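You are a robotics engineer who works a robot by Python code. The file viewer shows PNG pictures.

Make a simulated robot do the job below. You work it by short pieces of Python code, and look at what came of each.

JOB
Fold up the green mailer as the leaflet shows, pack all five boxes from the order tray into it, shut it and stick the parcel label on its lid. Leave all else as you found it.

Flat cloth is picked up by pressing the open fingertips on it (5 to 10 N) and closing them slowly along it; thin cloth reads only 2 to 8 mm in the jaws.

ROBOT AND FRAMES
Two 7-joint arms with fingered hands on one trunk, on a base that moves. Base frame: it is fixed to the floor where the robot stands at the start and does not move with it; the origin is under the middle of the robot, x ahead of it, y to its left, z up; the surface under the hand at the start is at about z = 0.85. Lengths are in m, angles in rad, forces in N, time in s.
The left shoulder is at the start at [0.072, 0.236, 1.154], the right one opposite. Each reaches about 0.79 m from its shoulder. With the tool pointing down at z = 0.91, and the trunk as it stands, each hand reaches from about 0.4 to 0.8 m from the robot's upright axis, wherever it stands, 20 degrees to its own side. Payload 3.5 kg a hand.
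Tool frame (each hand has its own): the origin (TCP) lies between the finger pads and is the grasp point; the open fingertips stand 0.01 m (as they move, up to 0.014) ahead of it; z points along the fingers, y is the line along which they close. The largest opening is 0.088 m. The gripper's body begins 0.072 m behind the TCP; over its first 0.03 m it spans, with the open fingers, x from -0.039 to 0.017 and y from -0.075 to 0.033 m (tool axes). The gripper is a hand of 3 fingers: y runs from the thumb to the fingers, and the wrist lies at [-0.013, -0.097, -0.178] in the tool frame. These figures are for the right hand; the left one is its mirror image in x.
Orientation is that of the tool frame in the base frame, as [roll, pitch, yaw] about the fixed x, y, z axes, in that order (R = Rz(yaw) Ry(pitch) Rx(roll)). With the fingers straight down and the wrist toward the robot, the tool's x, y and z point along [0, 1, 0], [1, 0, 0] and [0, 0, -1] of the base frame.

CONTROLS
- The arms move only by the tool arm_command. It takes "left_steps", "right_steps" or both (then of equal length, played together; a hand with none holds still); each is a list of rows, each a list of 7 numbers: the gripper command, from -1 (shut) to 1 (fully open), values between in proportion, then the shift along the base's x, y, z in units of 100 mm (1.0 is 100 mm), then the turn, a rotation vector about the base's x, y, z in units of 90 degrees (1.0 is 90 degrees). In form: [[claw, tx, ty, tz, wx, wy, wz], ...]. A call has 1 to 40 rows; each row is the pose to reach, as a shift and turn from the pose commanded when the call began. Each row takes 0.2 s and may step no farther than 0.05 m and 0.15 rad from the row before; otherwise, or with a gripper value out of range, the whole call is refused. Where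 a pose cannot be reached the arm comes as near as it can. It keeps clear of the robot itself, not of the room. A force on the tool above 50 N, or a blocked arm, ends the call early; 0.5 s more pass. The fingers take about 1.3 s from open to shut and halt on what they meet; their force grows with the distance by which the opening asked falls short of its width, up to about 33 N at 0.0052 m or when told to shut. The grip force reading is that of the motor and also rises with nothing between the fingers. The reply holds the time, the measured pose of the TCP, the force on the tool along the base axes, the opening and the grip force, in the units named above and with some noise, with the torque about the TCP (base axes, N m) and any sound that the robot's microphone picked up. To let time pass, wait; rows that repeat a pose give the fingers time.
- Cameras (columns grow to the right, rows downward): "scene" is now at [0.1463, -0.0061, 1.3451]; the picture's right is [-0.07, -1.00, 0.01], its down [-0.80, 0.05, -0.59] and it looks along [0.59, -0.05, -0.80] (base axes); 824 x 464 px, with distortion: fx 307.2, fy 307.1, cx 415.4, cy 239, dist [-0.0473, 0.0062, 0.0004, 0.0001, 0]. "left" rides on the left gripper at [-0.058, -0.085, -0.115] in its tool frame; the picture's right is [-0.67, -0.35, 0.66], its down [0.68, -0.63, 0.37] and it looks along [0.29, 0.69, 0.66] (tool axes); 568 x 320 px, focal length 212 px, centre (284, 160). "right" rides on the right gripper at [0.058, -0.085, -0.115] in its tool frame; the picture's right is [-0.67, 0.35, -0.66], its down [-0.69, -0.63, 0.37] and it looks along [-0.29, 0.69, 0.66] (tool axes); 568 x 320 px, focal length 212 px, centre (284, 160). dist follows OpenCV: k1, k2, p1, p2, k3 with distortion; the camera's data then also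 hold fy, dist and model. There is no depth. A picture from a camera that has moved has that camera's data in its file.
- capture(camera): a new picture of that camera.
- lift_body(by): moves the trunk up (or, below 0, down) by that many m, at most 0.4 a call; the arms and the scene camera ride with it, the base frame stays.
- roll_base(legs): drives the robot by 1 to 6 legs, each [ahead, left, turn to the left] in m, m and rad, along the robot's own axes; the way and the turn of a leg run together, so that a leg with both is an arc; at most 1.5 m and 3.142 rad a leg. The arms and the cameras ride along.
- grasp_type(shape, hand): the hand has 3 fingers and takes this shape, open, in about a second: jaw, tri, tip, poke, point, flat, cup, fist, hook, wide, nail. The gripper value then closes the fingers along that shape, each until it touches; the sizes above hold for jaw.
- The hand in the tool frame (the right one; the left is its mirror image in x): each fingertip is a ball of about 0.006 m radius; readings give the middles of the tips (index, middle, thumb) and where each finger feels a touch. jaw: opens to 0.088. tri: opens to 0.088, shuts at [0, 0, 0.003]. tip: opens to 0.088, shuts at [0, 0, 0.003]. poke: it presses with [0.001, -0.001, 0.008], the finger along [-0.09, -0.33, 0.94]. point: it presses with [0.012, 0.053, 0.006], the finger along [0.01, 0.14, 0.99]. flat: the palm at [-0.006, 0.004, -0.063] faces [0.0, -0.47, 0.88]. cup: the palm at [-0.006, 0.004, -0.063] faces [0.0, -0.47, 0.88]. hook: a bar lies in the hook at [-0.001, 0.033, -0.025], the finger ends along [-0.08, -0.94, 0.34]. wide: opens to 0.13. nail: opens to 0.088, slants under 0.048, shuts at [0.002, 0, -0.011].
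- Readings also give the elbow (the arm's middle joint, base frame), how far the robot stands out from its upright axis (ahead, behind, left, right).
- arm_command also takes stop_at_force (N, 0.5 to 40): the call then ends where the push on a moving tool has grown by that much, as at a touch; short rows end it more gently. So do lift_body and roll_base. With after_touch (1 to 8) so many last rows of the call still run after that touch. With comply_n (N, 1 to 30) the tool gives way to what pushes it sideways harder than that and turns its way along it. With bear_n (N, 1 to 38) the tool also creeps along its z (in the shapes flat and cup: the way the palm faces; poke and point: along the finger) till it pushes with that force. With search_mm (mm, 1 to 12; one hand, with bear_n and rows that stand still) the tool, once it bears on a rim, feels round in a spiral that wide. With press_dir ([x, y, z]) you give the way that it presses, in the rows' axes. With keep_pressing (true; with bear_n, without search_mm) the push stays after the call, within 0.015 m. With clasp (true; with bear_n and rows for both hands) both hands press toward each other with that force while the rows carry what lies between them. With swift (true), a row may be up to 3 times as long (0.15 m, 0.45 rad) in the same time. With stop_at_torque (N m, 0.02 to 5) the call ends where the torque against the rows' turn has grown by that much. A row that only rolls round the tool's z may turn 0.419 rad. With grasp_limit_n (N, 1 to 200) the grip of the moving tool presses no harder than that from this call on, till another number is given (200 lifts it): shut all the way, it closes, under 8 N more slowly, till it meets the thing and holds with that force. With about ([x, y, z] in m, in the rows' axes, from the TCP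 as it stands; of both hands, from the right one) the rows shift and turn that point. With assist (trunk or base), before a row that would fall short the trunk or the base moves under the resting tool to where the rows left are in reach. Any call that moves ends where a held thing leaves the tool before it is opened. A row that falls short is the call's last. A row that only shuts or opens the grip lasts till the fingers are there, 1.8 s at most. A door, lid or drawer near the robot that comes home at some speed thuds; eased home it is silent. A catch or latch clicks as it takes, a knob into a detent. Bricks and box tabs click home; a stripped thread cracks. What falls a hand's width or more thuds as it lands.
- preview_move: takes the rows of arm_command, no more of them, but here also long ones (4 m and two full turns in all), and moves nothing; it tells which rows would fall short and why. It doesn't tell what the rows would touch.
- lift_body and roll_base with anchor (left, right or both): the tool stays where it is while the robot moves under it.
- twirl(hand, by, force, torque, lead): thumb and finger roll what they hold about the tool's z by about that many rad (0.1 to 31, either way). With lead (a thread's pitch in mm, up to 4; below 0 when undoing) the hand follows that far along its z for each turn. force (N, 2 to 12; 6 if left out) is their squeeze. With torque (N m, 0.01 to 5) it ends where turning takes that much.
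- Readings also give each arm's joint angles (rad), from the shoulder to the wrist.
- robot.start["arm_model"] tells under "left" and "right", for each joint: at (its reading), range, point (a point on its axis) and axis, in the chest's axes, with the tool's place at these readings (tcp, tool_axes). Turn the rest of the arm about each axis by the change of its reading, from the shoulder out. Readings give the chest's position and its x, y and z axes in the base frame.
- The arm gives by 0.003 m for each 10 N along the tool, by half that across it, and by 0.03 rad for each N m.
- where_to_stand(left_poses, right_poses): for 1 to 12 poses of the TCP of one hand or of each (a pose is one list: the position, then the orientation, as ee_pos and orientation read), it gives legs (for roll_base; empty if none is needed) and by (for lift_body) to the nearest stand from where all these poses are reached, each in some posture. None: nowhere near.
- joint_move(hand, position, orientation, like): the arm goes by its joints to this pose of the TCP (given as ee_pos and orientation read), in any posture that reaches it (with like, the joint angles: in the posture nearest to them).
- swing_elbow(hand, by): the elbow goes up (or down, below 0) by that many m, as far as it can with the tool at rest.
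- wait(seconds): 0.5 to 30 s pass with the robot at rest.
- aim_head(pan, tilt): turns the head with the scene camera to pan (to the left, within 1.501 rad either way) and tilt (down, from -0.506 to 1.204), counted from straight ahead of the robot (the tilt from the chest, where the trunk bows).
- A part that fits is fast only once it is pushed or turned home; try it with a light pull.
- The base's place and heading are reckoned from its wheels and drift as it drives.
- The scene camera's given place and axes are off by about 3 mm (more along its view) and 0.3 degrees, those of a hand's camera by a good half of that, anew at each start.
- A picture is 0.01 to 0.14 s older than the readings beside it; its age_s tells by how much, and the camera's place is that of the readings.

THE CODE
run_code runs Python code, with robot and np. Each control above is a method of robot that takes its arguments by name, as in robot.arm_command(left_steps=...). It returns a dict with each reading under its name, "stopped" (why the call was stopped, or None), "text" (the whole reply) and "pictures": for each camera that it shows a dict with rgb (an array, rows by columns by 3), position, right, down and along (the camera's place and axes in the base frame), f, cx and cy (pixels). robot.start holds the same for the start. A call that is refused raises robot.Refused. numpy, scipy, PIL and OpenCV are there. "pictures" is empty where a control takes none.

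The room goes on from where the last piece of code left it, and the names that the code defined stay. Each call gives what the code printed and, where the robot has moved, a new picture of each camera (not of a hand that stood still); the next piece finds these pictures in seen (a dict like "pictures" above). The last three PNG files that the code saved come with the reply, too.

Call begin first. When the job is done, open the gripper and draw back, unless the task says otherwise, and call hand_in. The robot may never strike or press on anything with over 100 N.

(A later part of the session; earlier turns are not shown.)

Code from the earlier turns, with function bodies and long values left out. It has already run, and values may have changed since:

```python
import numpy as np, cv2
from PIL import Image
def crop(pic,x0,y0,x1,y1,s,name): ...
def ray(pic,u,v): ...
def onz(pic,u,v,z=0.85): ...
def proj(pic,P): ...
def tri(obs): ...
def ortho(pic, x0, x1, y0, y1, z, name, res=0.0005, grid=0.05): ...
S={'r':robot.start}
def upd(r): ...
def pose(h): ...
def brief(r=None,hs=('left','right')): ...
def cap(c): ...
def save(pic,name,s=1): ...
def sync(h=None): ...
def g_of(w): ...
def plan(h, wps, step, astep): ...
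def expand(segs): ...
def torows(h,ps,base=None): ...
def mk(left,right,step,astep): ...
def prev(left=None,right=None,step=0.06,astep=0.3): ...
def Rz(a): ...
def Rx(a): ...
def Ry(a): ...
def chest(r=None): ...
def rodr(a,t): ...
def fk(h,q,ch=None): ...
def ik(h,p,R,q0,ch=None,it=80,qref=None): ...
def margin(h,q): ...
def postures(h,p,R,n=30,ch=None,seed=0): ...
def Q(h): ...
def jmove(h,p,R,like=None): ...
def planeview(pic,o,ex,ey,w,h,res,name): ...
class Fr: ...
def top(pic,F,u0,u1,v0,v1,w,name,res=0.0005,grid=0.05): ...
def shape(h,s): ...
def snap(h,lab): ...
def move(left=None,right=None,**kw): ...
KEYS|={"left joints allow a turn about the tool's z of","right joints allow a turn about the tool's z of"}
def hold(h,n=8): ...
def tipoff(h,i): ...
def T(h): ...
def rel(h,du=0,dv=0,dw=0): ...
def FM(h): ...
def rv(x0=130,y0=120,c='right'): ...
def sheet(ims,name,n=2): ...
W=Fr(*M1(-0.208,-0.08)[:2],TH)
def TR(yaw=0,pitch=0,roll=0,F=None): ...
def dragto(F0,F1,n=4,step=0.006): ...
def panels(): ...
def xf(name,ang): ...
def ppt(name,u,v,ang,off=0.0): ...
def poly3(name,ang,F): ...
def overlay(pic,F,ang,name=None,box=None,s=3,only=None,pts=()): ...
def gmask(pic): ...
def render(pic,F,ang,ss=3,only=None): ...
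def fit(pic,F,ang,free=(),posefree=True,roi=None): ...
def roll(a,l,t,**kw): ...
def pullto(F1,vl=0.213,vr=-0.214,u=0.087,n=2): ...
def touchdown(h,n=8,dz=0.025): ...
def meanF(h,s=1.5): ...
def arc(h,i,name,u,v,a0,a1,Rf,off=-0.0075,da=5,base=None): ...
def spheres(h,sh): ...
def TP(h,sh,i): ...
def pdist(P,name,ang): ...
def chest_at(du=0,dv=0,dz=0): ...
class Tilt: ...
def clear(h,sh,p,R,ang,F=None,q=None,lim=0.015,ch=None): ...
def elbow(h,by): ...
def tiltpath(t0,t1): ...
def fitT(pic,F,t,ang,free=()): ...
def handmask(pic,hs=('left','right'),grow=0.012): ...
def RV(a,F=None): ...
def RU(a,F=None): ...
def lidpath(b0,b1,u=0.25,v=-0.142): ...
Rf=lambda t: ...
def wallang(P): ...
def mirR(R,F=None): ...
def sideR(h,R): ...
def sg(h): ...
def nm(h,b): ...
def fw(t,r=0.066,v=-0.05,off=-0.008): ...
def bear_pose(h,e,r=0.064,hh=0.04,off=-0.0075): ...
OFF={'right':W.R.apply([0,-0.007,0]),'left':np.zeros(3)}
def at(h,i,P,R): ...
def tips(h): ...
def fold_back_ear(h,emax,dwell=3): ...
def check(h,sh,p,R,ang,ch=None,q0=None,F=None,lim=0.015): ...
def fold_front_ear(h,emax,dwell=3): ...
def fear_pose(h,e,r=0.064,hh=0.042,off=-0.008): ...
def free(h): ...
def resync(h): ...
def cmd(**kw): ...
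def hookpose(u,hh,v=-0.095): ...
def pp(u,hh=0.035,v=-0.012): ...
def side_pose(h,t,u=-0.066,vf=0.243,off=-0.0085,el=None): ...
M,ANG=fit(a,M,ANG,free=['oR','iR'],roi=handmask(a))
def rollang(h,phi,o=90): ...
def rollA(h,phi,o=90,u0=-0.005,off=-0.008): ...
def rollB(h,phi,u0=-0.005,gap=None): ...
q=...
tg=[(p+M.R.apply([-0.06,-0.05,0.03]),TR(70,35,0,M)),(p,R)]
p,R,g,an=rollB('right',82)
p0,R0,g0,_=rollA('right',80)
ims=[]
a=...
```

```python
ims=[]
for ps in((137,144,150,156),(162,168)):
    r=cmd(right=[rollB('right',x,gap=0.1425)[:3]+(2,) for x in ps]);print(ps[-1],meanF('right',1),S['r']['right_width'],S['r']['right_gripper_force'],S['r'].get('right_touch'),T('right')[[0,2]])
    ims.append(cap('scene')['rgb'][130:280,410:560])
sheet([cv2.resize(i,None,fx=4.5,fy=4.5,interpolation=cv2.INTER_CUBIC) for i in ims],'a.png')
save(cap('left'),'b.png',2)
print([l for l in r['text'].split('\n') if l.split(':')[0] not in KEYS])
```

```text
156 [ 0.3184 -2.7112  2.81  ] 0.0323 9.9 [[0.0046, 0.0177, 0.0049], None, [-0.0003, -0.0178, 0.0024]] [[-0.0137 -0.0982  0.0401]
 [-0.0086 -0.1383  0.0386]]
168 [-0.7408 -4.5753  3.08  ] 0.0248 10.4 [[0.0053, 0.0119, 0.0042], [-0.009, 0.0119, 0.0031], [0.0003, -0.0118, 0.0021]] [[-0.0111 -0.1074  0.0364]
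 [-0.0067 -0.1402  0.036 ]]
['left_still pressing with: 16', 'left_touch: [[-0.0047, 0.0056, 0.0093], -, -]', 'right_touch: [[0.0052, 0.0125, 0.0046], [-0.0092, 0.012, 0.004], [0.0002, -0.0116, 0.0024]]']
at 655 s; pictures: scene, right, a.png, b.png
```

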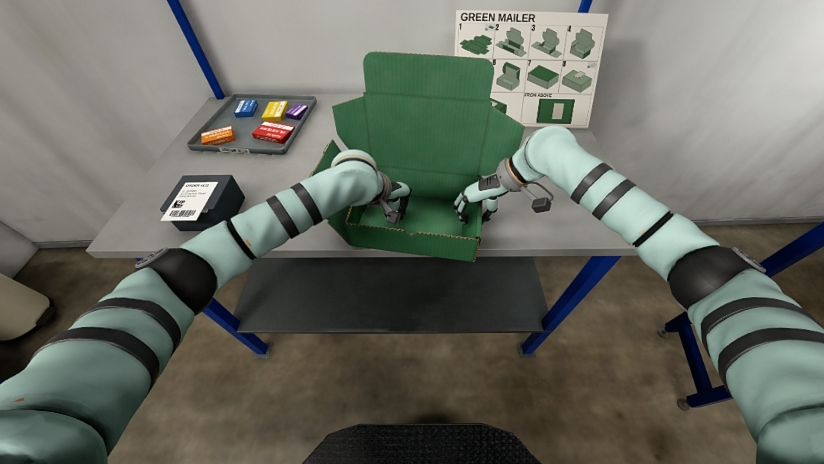

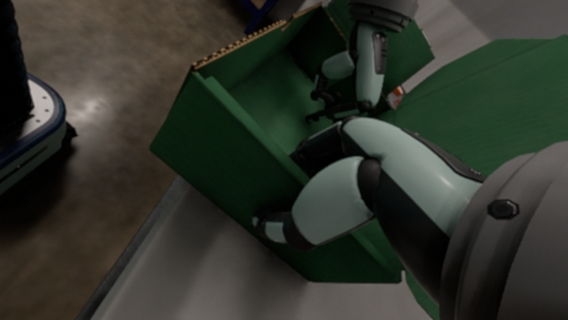

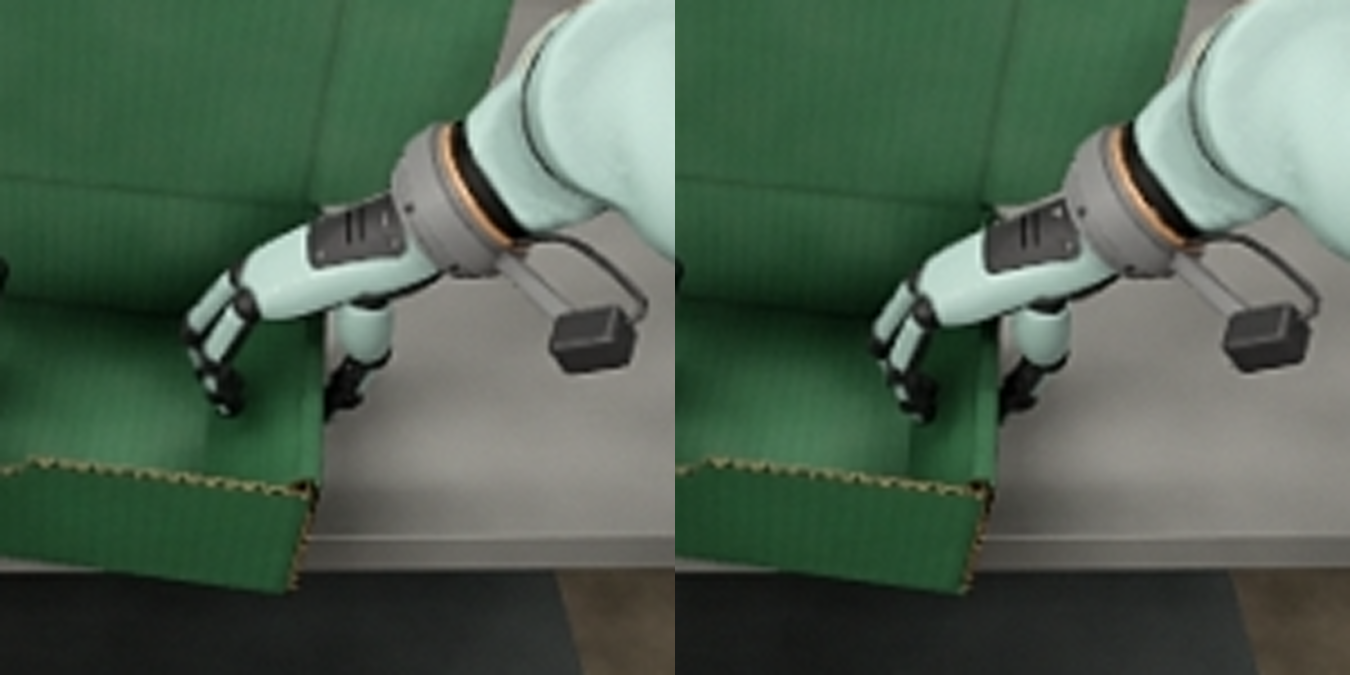

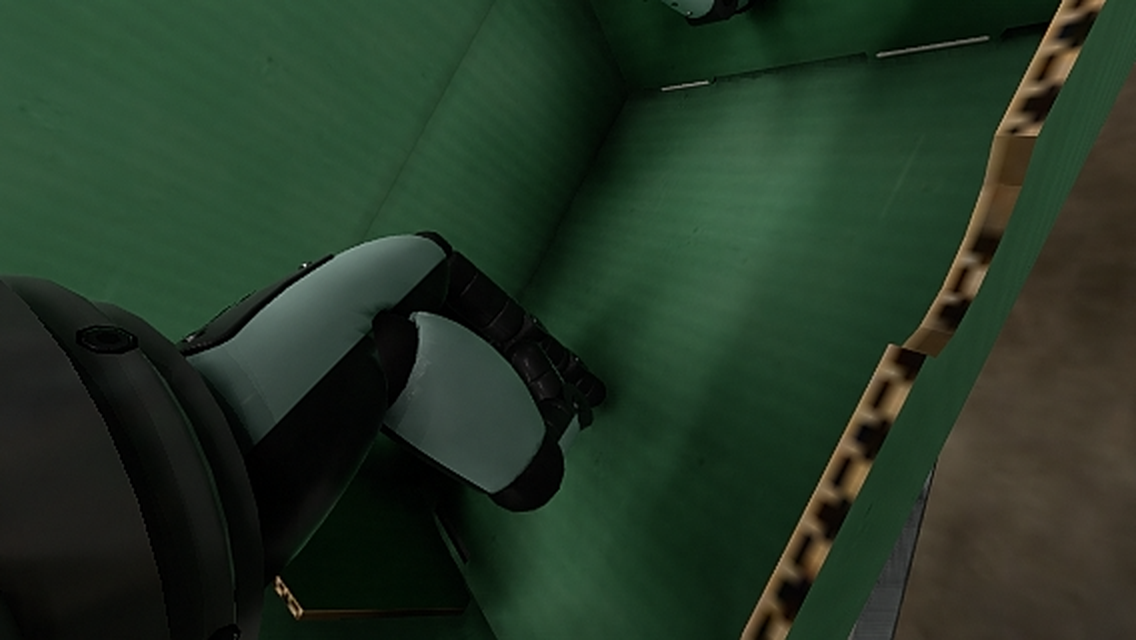

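```python
def extra(r): return [l for l in r['text'].split('\n') if l.split(':')[0] not in KEYS]
for x in(174,180):
    r=cmd(right=[rollB('right',x,gap=0.1435)[:3]+(2,),(None,None,None,5)],grasp_limit_n=16);print(x,extra(r));print(meanF('right',1),S['r']['right_width'],S['r']['right_gripper_force'],T('right')[[0,2]])
save(cap('left'),'b.png',2)
```

```text
174 ['left_mean force: [-2.72, 2.65, 15.76]', 'left_still pressing with: 16', 'left_touch: [[-0.0044, 0.0048, 0.0089], -, -]', 'right_mean force: [-2.39, -1.48, 2.8]', 'right_touch: [[0.0051, 0.0125, 0.0049], [-0.0092, 0.0119, 0.0027], [0.0013, -0.0116, 0.0025]]']
[-1.3811 -2.399   2.71  ] 0.0209 8.6 [[-0.0108 -0.1093  0.0358]
 [-0.0073 -0.1399  0.0372]]
180 ['left_mean force: [-3.04, 1.72, 16.21]', 'left_still pressing with: 16', 'left_touch: [[-0.0041, 0.0054, 0.0084], -, -]', 'right_mean force: [0.12, 1.69, 2.76]', 'right_touch: [[0.0038, 0.0127, 0.0039], [-0.0097, 0.012, 0.0038], [-0.0003, -0.0094, 0.0025]]']
[-0.149  1.879  2.78 ] 0.0214 16.3 [[-0.0113 -0.1089  0.0368]
 [-0.007  -0.1395  0.0368]]
at 661 s; pictures: scene, right, b.png
```

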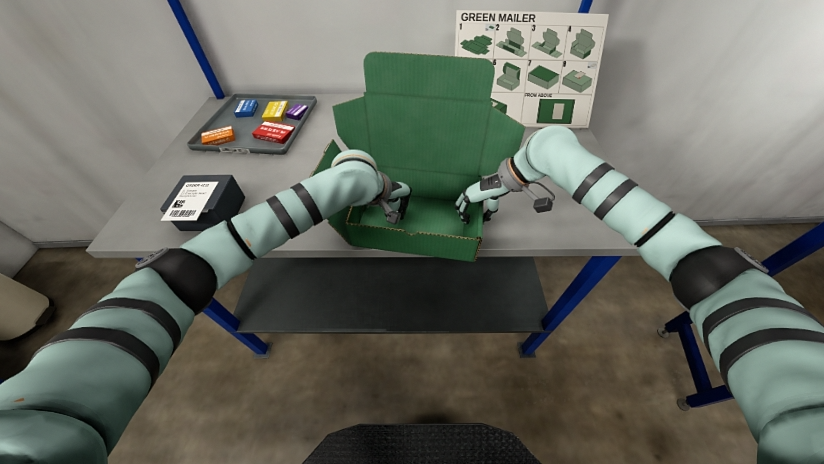

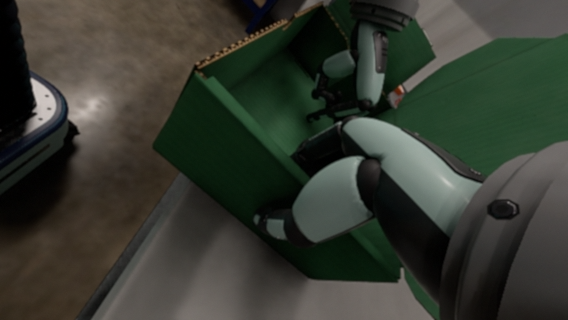

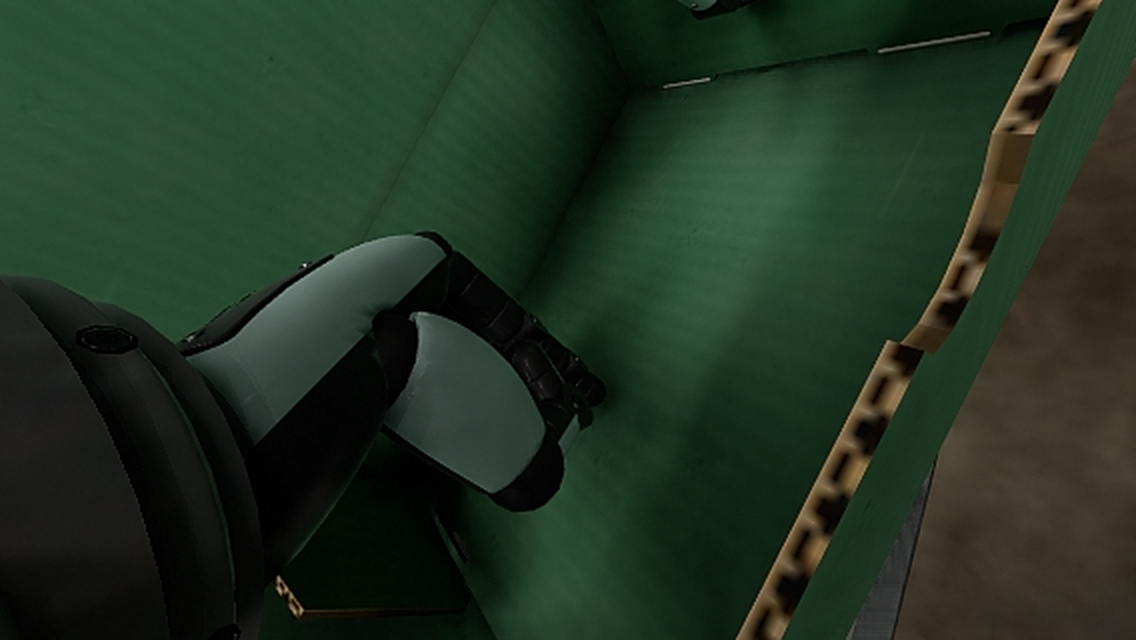

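```python
def capc(c):
    p=dict(cap(c))
    if c in OFF: p['position']=np.array(p['position'])+OFF[c]
    return p
lp=capc('left');a=cap('scene');M2,A2=fit(a,M,rollang('right',170),free=['back'],roi=handmask(a))
for u,v in((439.5,25.5),(495,17),(332,43.5),(355,39.5),(217,256),(232,281)):
    print((u,v),M2.inv(onz(lp,u,v,0.853)))
i1=overlay(lp,M2,dict(A2,sR=90,iR=80),None,(280,0,568,100),5,only=['floor','iR'])
crop(lp,280,0,568,100,5,'b.png')
rp=capc('right')
crop(rp,130,10,330,170,6,'c.png')
Image.fromarray(i1).save('a.png')
```

```text
fit 899 [ 0.0756 -0.0344] -10.03 {'back': np.float64(86.1)}
(439.5, 25.5) [-0.0299 -0.1054  0.003 ]
(495, 17) [-0.0569 -0.1049  0.003 ]
(332, 43.5) [ 0.0614 -0.105   0.003 ]
(355, 39.5) [ 0.035  -0.1052  0.003 ]
(217, 256) [0.0614 0.1263 0.003 ]
(232, 281) [0.0276 0.1253 0.003 ]
at 661 s; pictures: b.png, c.png, a.png
```

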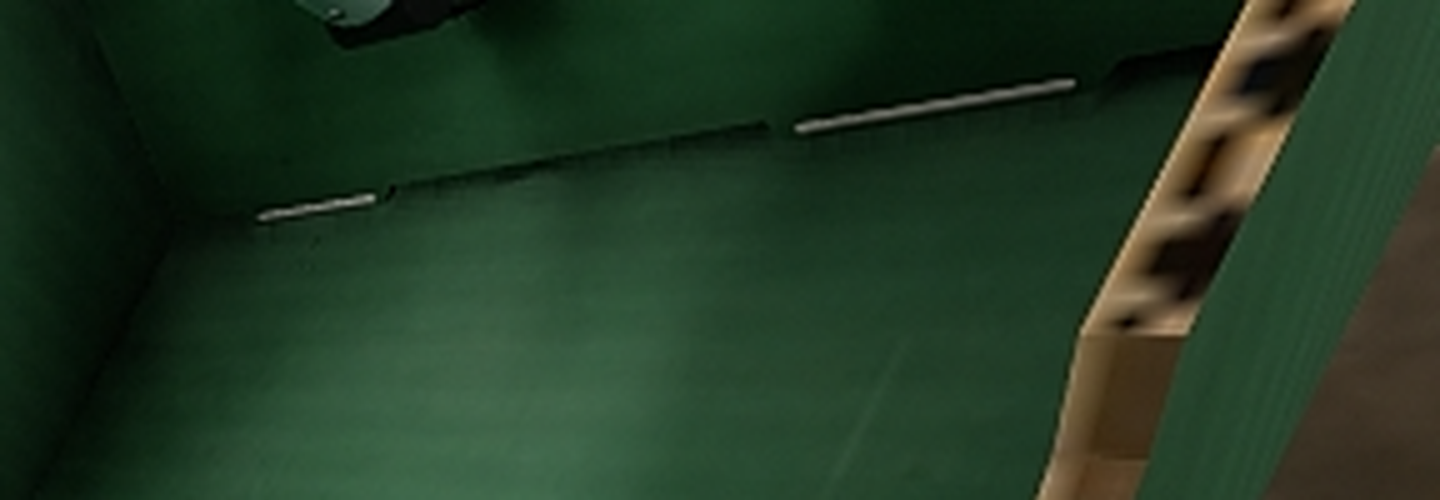

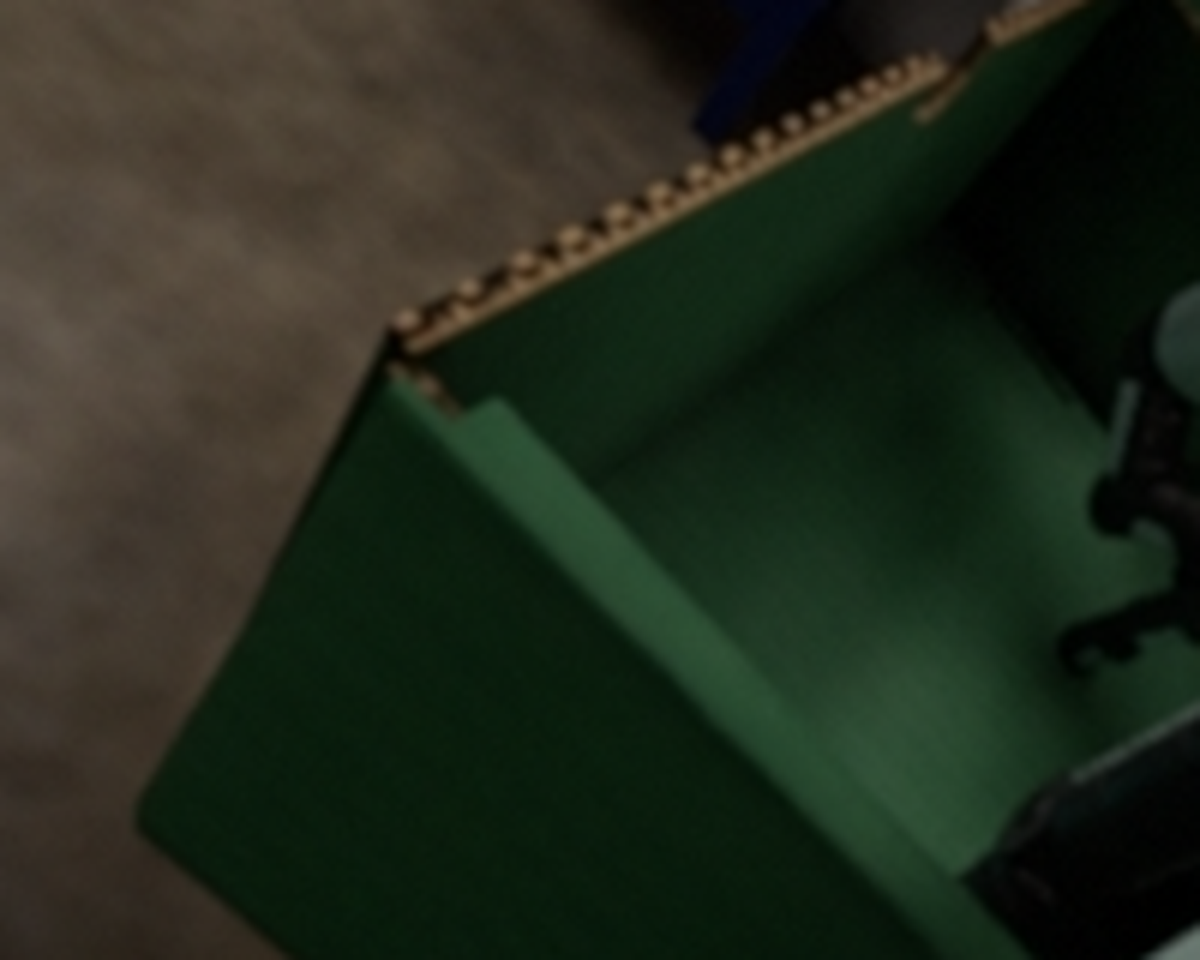

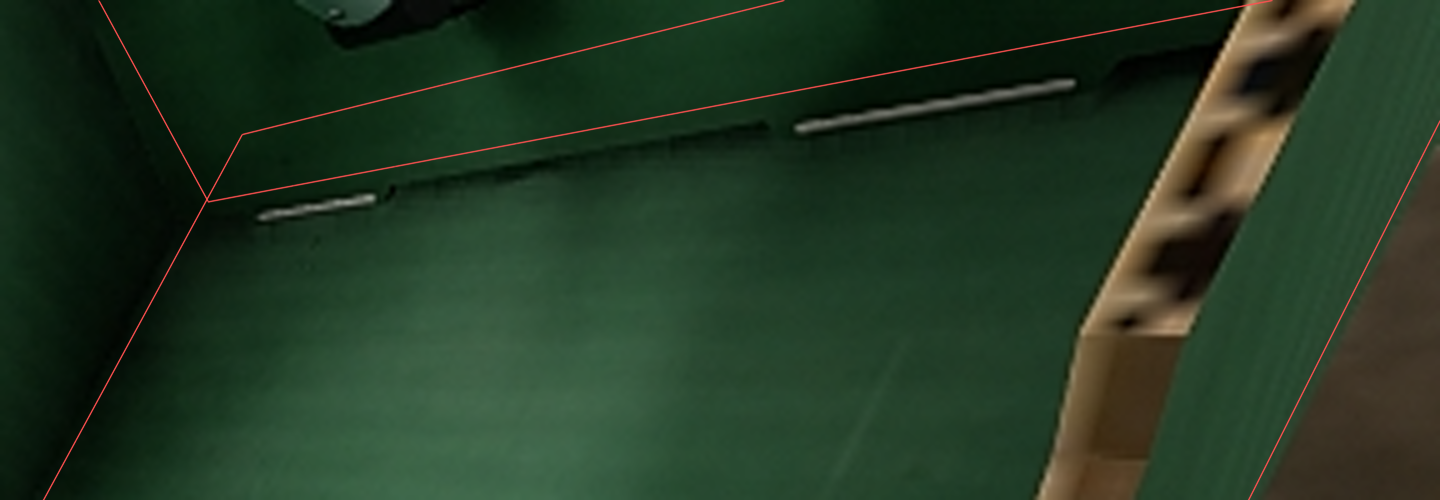

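```python
M=M2;ANG['back']=A2['back']
def pinch(h,v,hh,w,pit=0,u0=-0.005):
    R=sideR(h,TR(90,pit,0,M));return (M(u0,sg(h)*v,hh)-R.apply([0,0,0.003])-OFF[h],R,g_of(w) if w is not None else -1)
r=cmd(right=[pinch('right',0.120,0.036,0.032)+(4,)]);print(meanF('right',1),S['r']['right_width'],S['r']['right_gripper_force'],T('right')[[0,2]])
r=cmd(right=[pinch('right',0.119,0.025,0.037,-6)+(4,)]);print(meanF('right',1),S['r']['right_width'],S['r']['right_gripper_force'],T('right')[[0,2]],S['r'].get('right_touch'))
for v,hh,w in((0.122,0.0255,0.028),(0.1245,0.0262,0.021),(0.127,0.027,0.014),(0.129,0.0275,0.007)):
    r=cmd(right=[pinch('right',v,hh,w,-6)+(2,),(None,None,None,3)],grasp_limit_n=20);print(w,extra(r)[3:]);print('   ',S['r']['right_width'],S['r']['right_gripper_force'],T('right')[[0,2]].ravel())
crop(capc('left'),280,0,568,100,5,'b.png')
```

```text
[ 0.8114 -4.933   0.17  ] 0.027 2.3 [[-0.013  -0.1012  0.0357]
 [-0.0089 -0.1392  0.0375]]
[0.2958 0.1225 1.02  ] 0.0379 0.2 [[-0.0115 -0.0934  0.0246]
 [-0.0051 -0.1414  0.0292]] [[0.0049, 0.0188, 0.0053], [-0.0088, 0.0192, 0.0061], [0.0021, -0.0244, -0.0486]]
0.028 ['right_mean force: [-0.99, -3.17, 0.31]', 'right_touch: [[0.0044, 0.0131, 0.0053], -, [0.0007, -0.0156, 0.0021]]']
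    0.0277 1.4 [-0.0117 -0.1019  0.0236 -0.0066 -0.1408  0.0297]
0.021 ['right_mean force: [-1.27, -1.81, 0.57]', 'right_touch: [[0.0046, 0.0111, 0.0055], -, [-0.0003, -0.0135, 0.0021]]']
    0.0228 6.7 [-0.0123 -0.1062  0.0242 -0.0073 -0.1409  0.0285]
0.014 ['right_mean force: [0.11, -2.33, -3.15]', 'right_touch: [[0.0057, 0.0103, 0.0036], [-0.0105, 0.0102, 0.0034], [0.0, -0.0115, 0.0009]]']
    0.0185 20.3 [-0.0118 -0.1126  0.0251 -0.0068 -0.1397  0.0285]
0.007 ['right_mean force: [0.22, 0.01, -3.89]', 'right_touch: [[0.0063, 0.0099, 0.0046], [-0.0097, 0.0102, 0.0027], [0.0008, -0.0092, 0.0016]]']
    0.0175 19.9 [-0.0115 -0.1149  0.0254 -0.0067 -0.1407  0.0296]
at 671 s; pictures: scene, right, b.png
```

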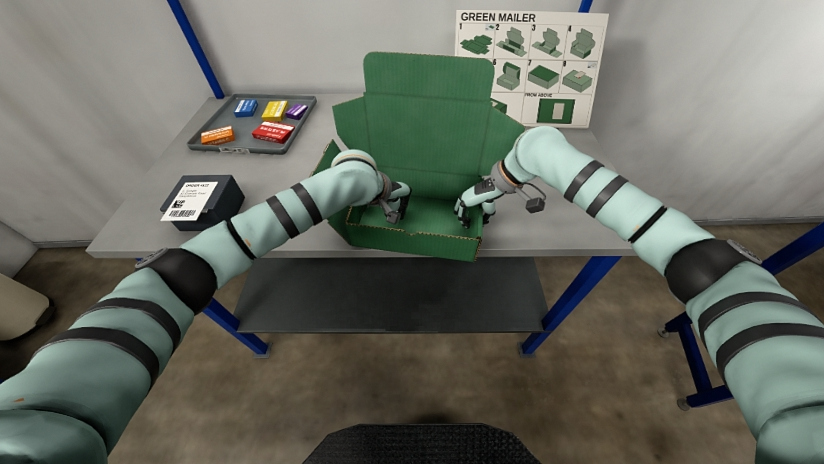

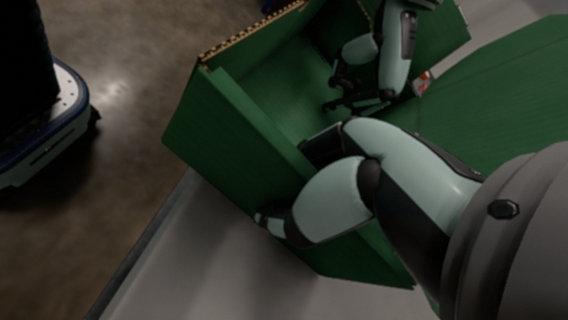

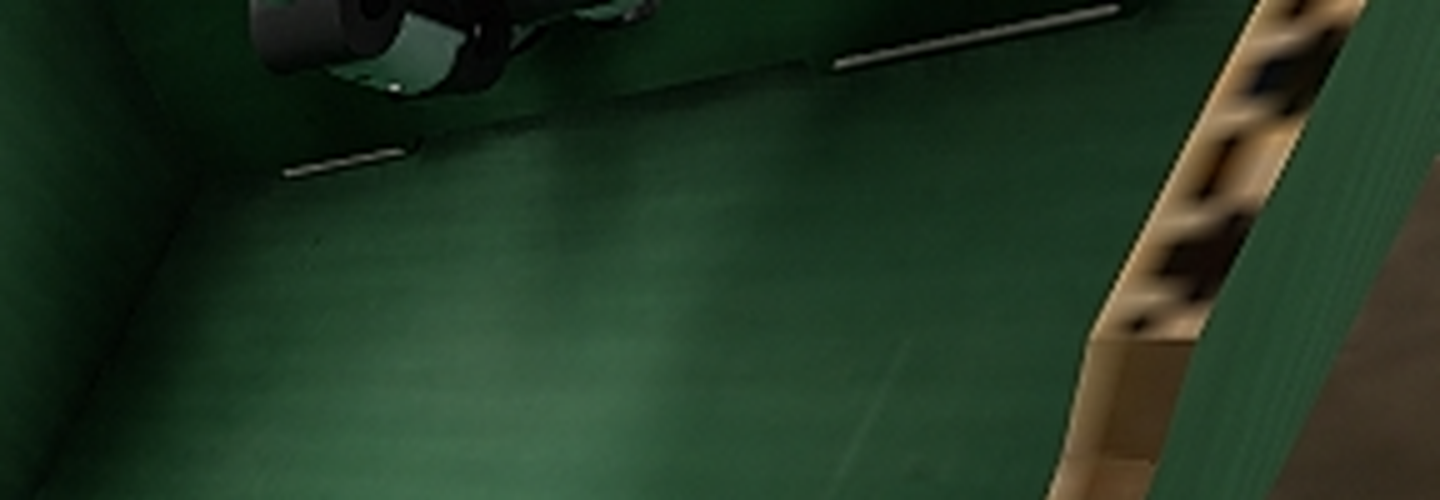

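```python
lp=capc('left')
for u,v in((447,13),(504,1.6),(337,35),(361,30)):
    print((u,v),M.inv(onz(lp,u,v,0.853)))
print(meanF('right',1),S['r']['right_width'],S['r']['right_gripper_force'],FM('left'),T('left')[0])
save(lp,'a.png',2.4)
a=cap('scene');overlay(a,M,rollang('right',175),'b.png',(330,130,560,280),6,only=['floor','front','back','oR','sR']);
crop(capc('right'),130,10,430,320,3,'c.png')
```

```text
(447, 13) [-0.0301 -0.1145  0.003 ]
(504, 1.6) [-0.0569 -0.1146  0.003 ]
(337, 35) [ 0.0612 -0.1142  0.003 ]
(361, 30) [ 0.0343 -0.1146  0.003 ]
[ 0.0105 -0.4122 -4.12  ] 0.0177 19.9 [-3.9231  1.1805 16.38  ] [0.0036 0.038  0.008 ]
at 672 s; pictures: scene, a.png, b.png, c.png
```

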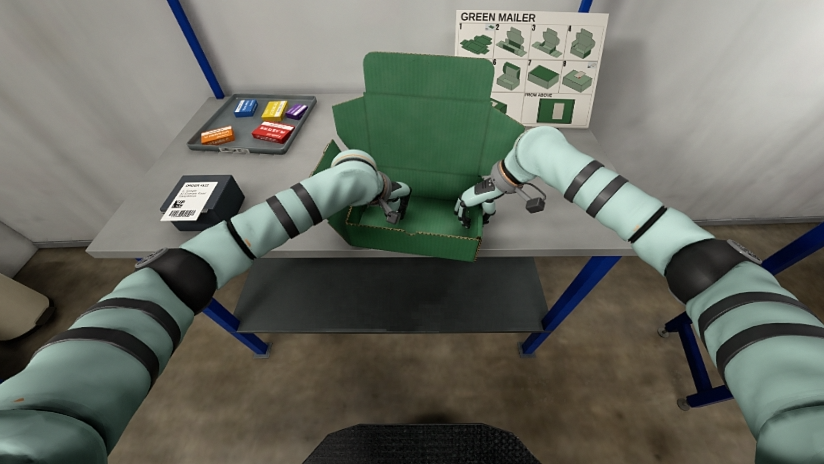

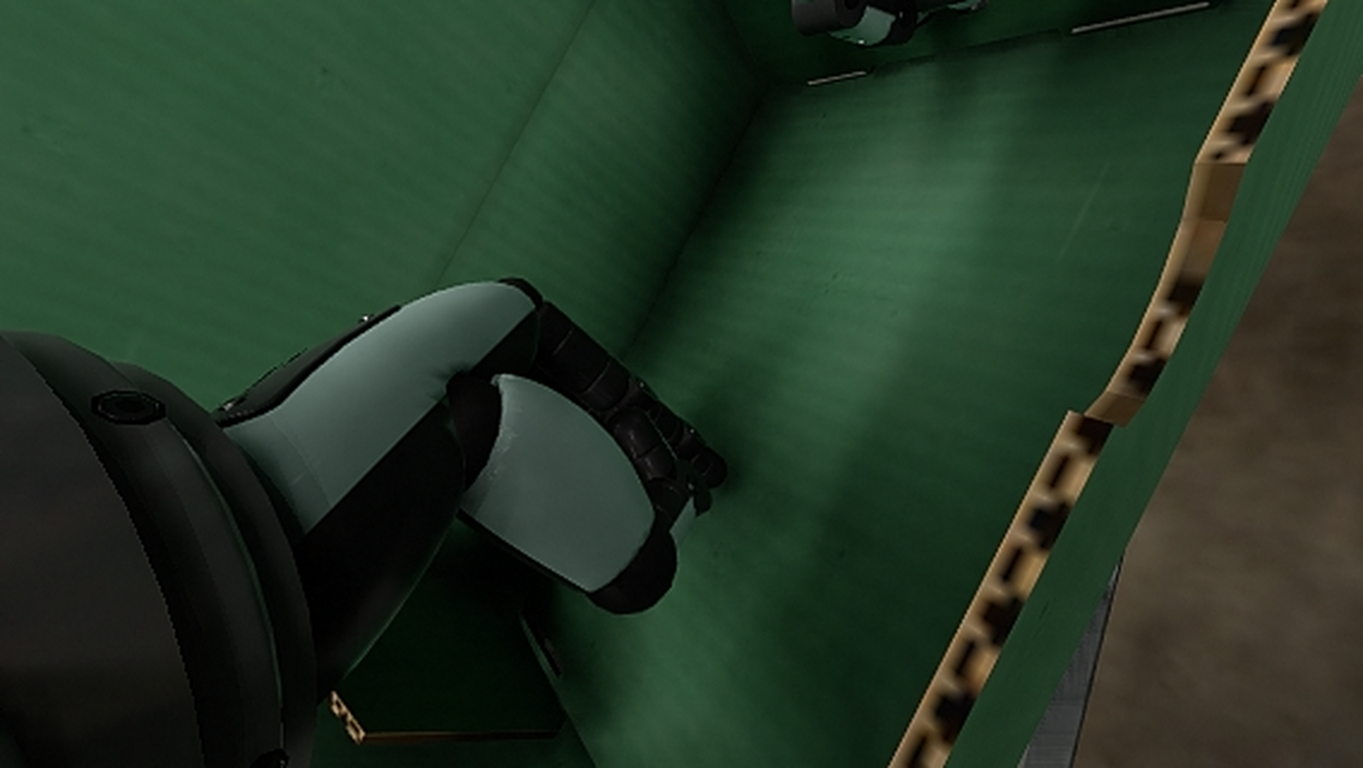

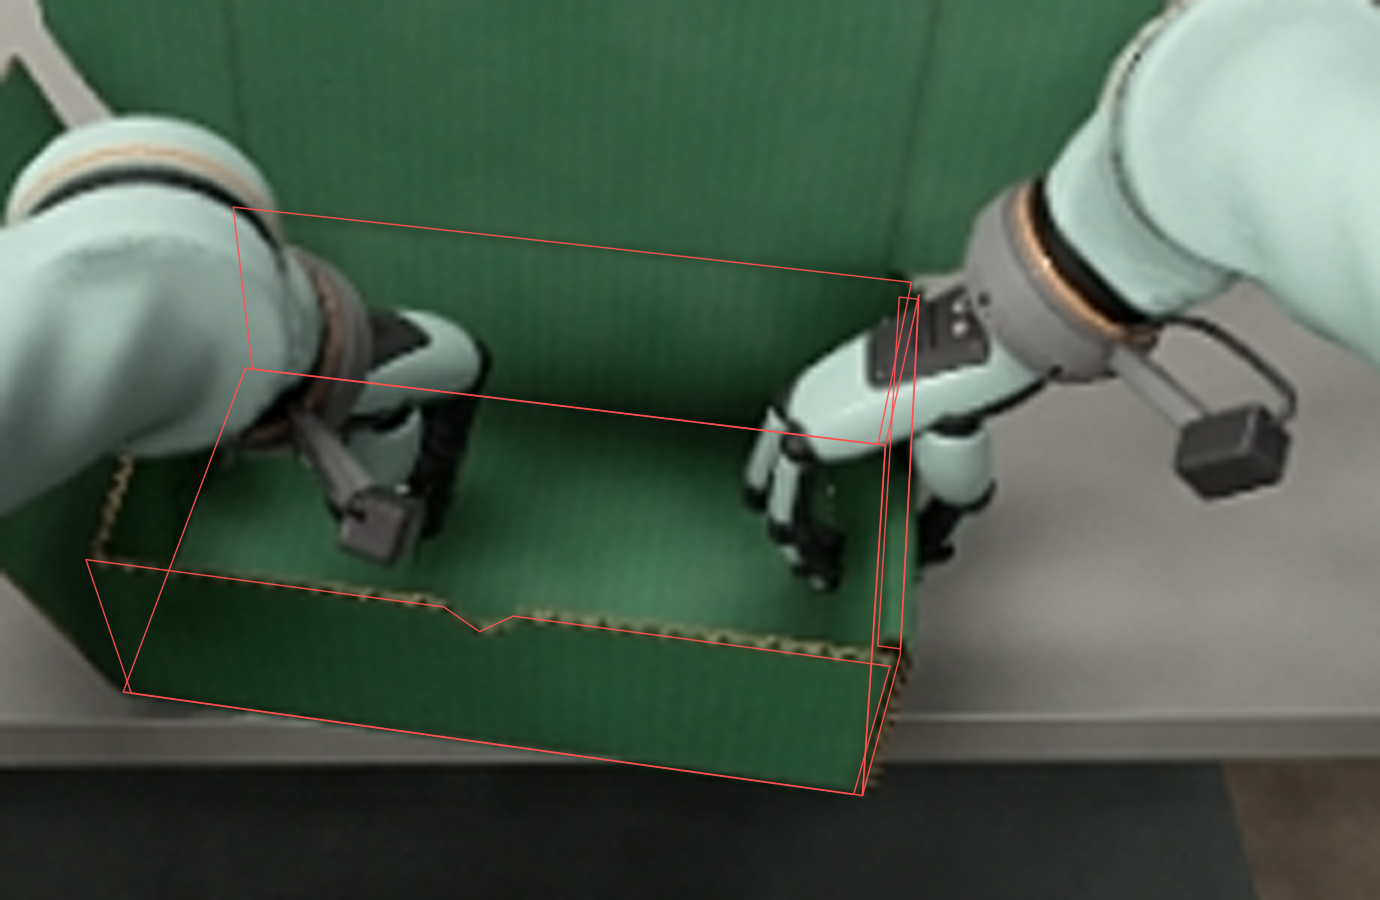

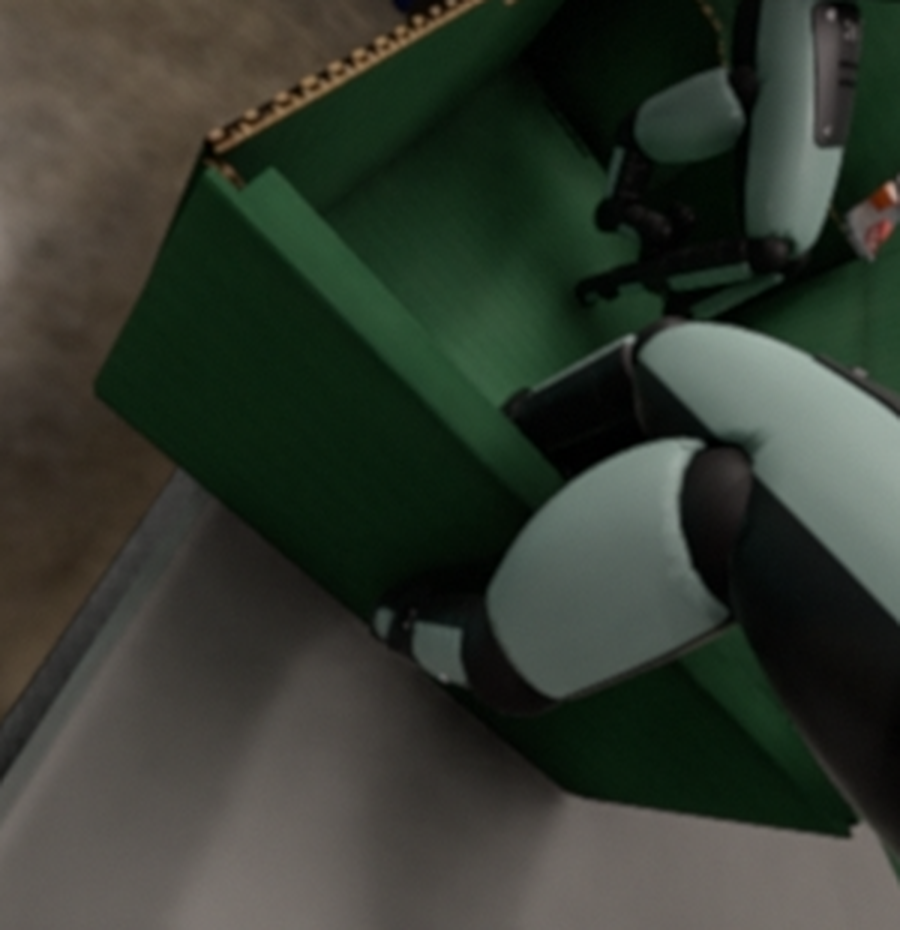

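```python
for lim in(24,28):
    r=cmd(right=[pinch('right',0.1295,0.027,None,-6)+(2,),(None,None,None,6)],grasp_limit_n=lim);print(lim,extra(r)[3:]);print('   ',S['r']['right_width'],S['r']['right_gripper_force'],T('right')[[0,2]].ravel())
    if 'click' in r['text'].lower(): break
crop(capc('left'),280,0,568,100,5,'b.png')
```

```text
!! heard: click, click
24 ['right_mean force: [-1.37, -3.64, -1.47]', 'right_touch: [[0.003, 0.0032, 0.0013], [-0.009, 0.0025, 0.0024], [0.0002, -0.0061, 0.0006]]', 'heard: click, click']
    0.0087 24.0 [-0.0096 -0.1226  0.0272 -0.0059 -0.1384  0.0299]
at 674 s; pictures: scene, right, b.png
```

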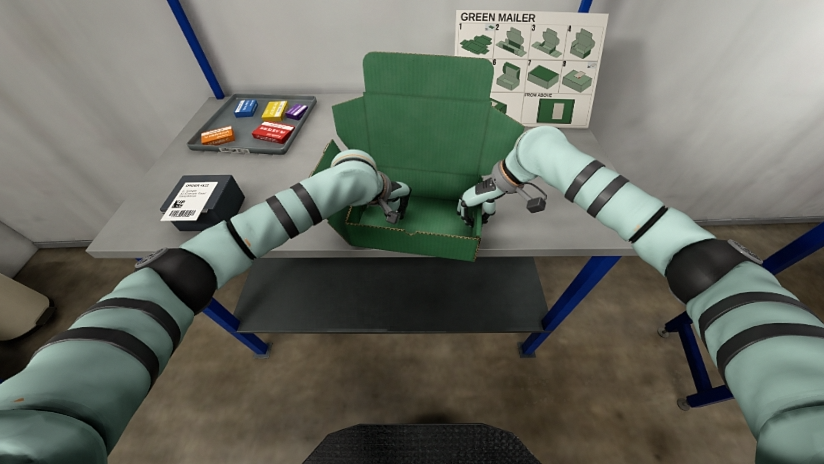

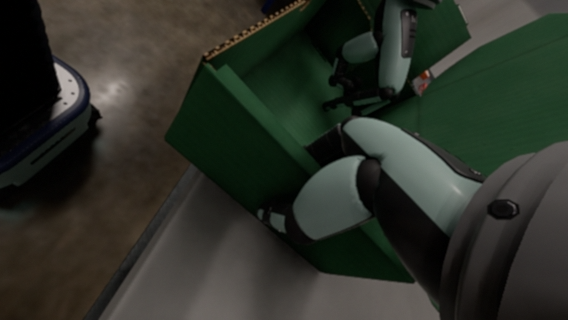

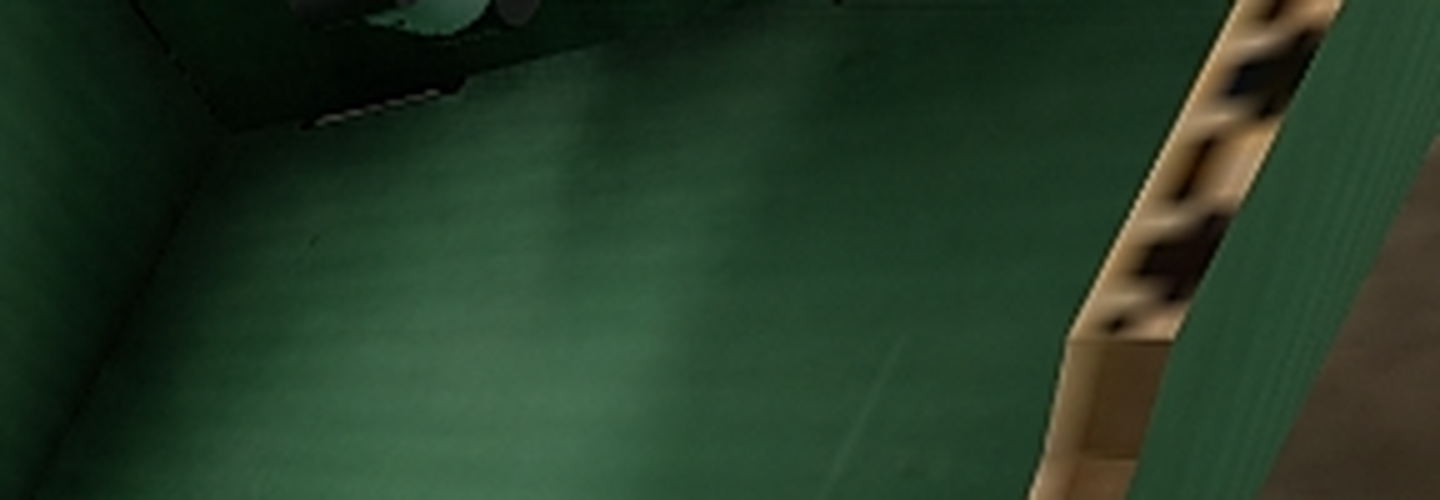

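```python
cmd(right=[(None,None,g_of(0.04),5)],grasp_limit_n=12)
cmd(right=[(rel('right',0,0,0.07),None),(rel('right',-0.05,-0.08,0.14),None),(M(-0.1,-0.28,0.2),TR(35,10,0,M))])
cmd(left=[(rel('left',0,0,0.03),None),(M(-0.02,0.04,0.14),None),(M(-0.15,0.12,0.19),None),(M(-0.15,0.28,0.2),TR(-30,20,0,M))])
roll(0.01,0.075,-0.15)
ANG.update(oR=90,sR=90,iR=90,beR=90,feR=90,front=87)
a=cap('scene');M,ANG=fit(a,M,ANG,free=['back','oL','fR'],roi=handmask(a))
overlay(a,M,ANG,'a.png',(260,20,580,300),3.5);crop(a,260,120,580,300,4,'b.png')
```

```text
!! heard: click, click
  resync left [ 1.5  3.3 -8.7]
base [-0.4925  0.0486] -8.8 None
fit 1281 [ 0.0761 -0.0366] -9.19 {'back': np.float64(86.2), 'oL': np.float64(63.1), 'fR': np.float64(12.7)}
at 688 s; pictures: scene, right, left, a.png, b.png
```

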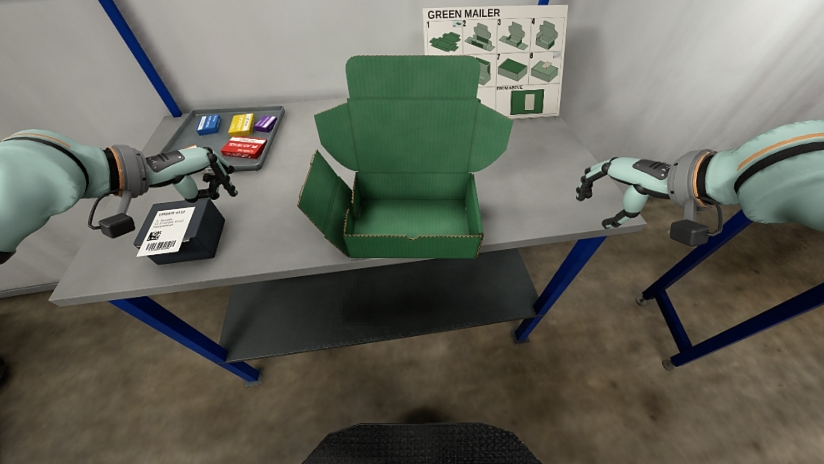

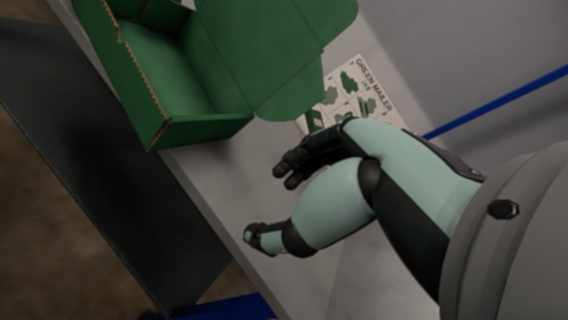

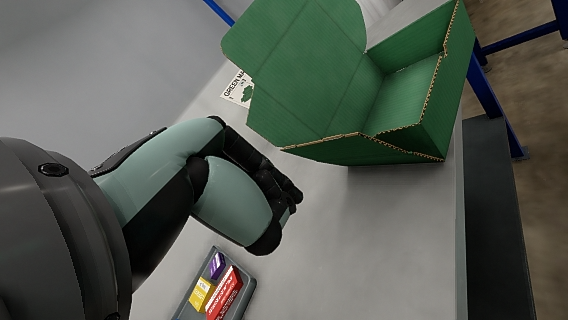

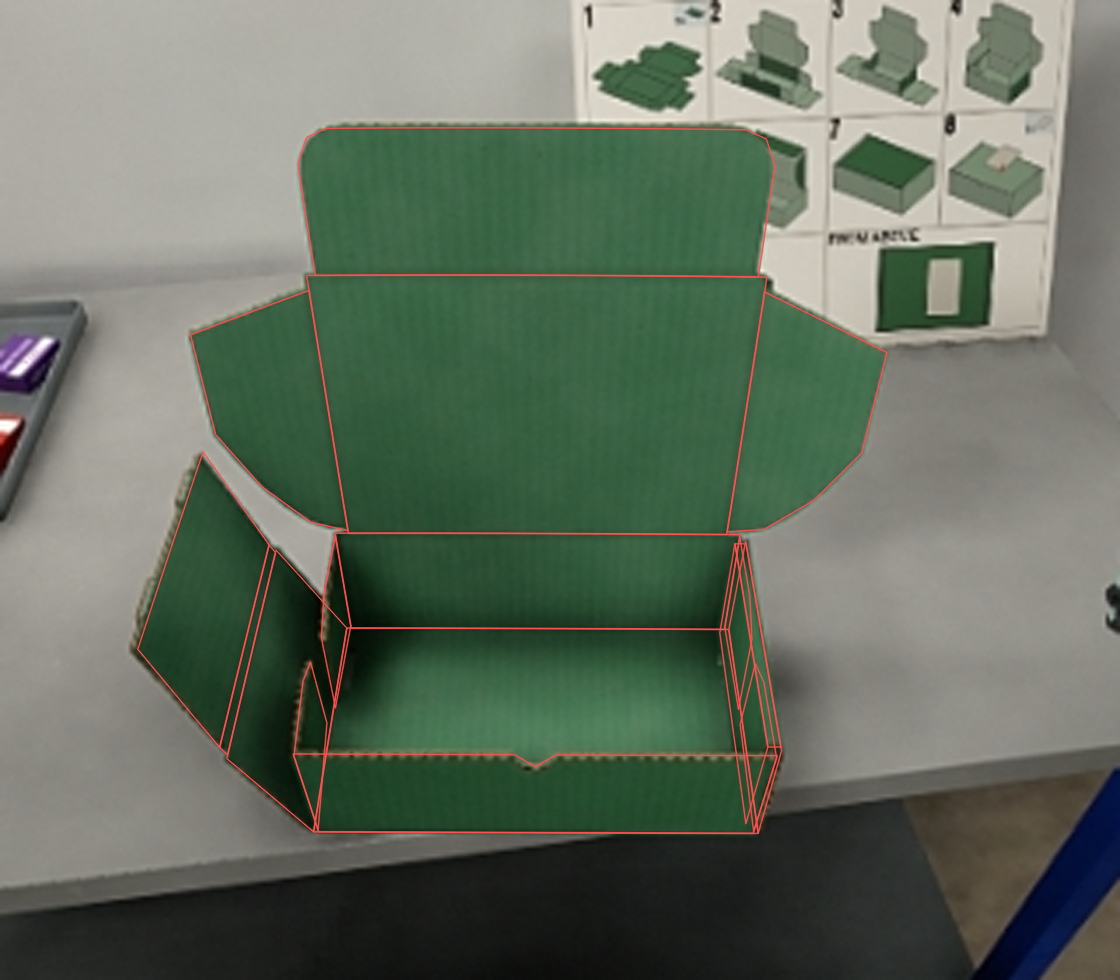

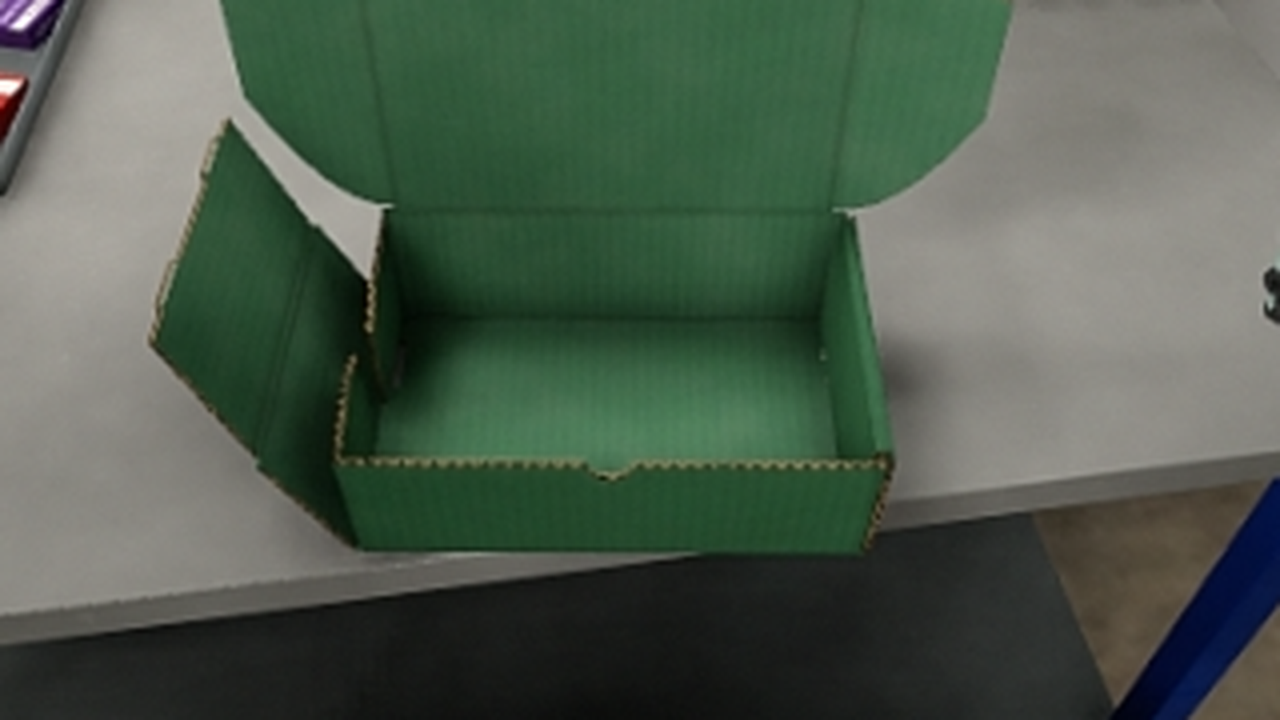

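```python
shape('right','poke');shape('left','jaw')
RR=TR(25,0,0,M);p=M(0.005,-0.04,0.018)-OFF['right']
check('right','poke',p,RR,ANG,lim=0.02)
tg=[(M(-0.12,-0.1,0.18),RR),(p+[0,0,0.12],RR),(p,RR)]
t=prev(right=tg)
assert 'every row' in t
cmd(right=tg);touchdown('right',16)
a=cap('scene');M,ANG=fit(a,M,ANG,free=[],roi=handmask(a))
p,R,g,an=rollA('left',0,52)
tg=[(p+M.R.apply([-0.08,0.04,0.04]),TR(-60,30,0,M)),(p,R)]
t=prev(left=tg+[rollA('left',*x)[:2] for x in((0,90),(40,90),(80,90))]+[rollB('left',x)[:2] for x in(120,180)])
assert 'every row' in t
cmd(left=tg,grasp_limit_n=12)
print(Q('left'),W.inv(S['r']['left_elbow']))
cmd(left=[rollA('left',8*(o-52)/38,o)[:3] for o in np.linspace(56,90,10)]);print(meanF('left',1),S['r'].get('left_touch'))
ims=[]
for p0,p1 in((8,40),(40,80)):
    cmd(left=[rollA('left',x)[:3] for x in np.linspace(p0,p1,9)[1:]]);print(p1,meanF('left',1),FM('right'),S['r'].get('left_touch'))
    a=cap('scene');ims.append(overlay(a,M,rollang('left',p1),None,(270,130,420,280),4.5))
sheet(ims,'a.png')
```

```text
right e 0.000 m 0.90 [ 1.09  0.5  -0.96  1.43  1.05 -1.3   1.02] {'index-floor': 6, 'index-table': 9}
every row is in reach
right fingertips at the last pose, as now bent (base frame): [[0.412, -0.349, 0.866], [0.41, -0.36, 0.908], [0.41, -0.347, 0.903]]
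right down [0.0091 0.0504 0.0448] [ 3.1556 -0.942  13.93  ] [ 1.11   0.536 -1.03   1.464  1.045 -1.248  1.065]
fit 1182 [ 0.0758 -0.036 ] -9.43 {}
every row is in reach
left fingertips at the last pose, as now bent (base frame): [[0.448, -0.235, 0.886], [0.459, -0.244, 0.886], [0.491, -0.149, 0.888]]
[ 1.035  0.679 -0.192  0.496  2.705 -2.236 -0.925] [-0.1295  0.3667  0.2181]
[0.2895 0.684  0.17  ] [None, [0.005, 0.053, 0.0103], None]
40 [-0.1116  1.7967  0.32  ] [ 0.8615 -1.664  15.79  ] [None, [0.0068, 0.0529, 0.0098], None]
80 [0.0898 0.094  1.57  ] [ 1.4976 -0.2272 15.21  ] [None, [0.008, 0.0515, 0.0088], None]
at 712 s; pictures: scene, right, left, a.png
```

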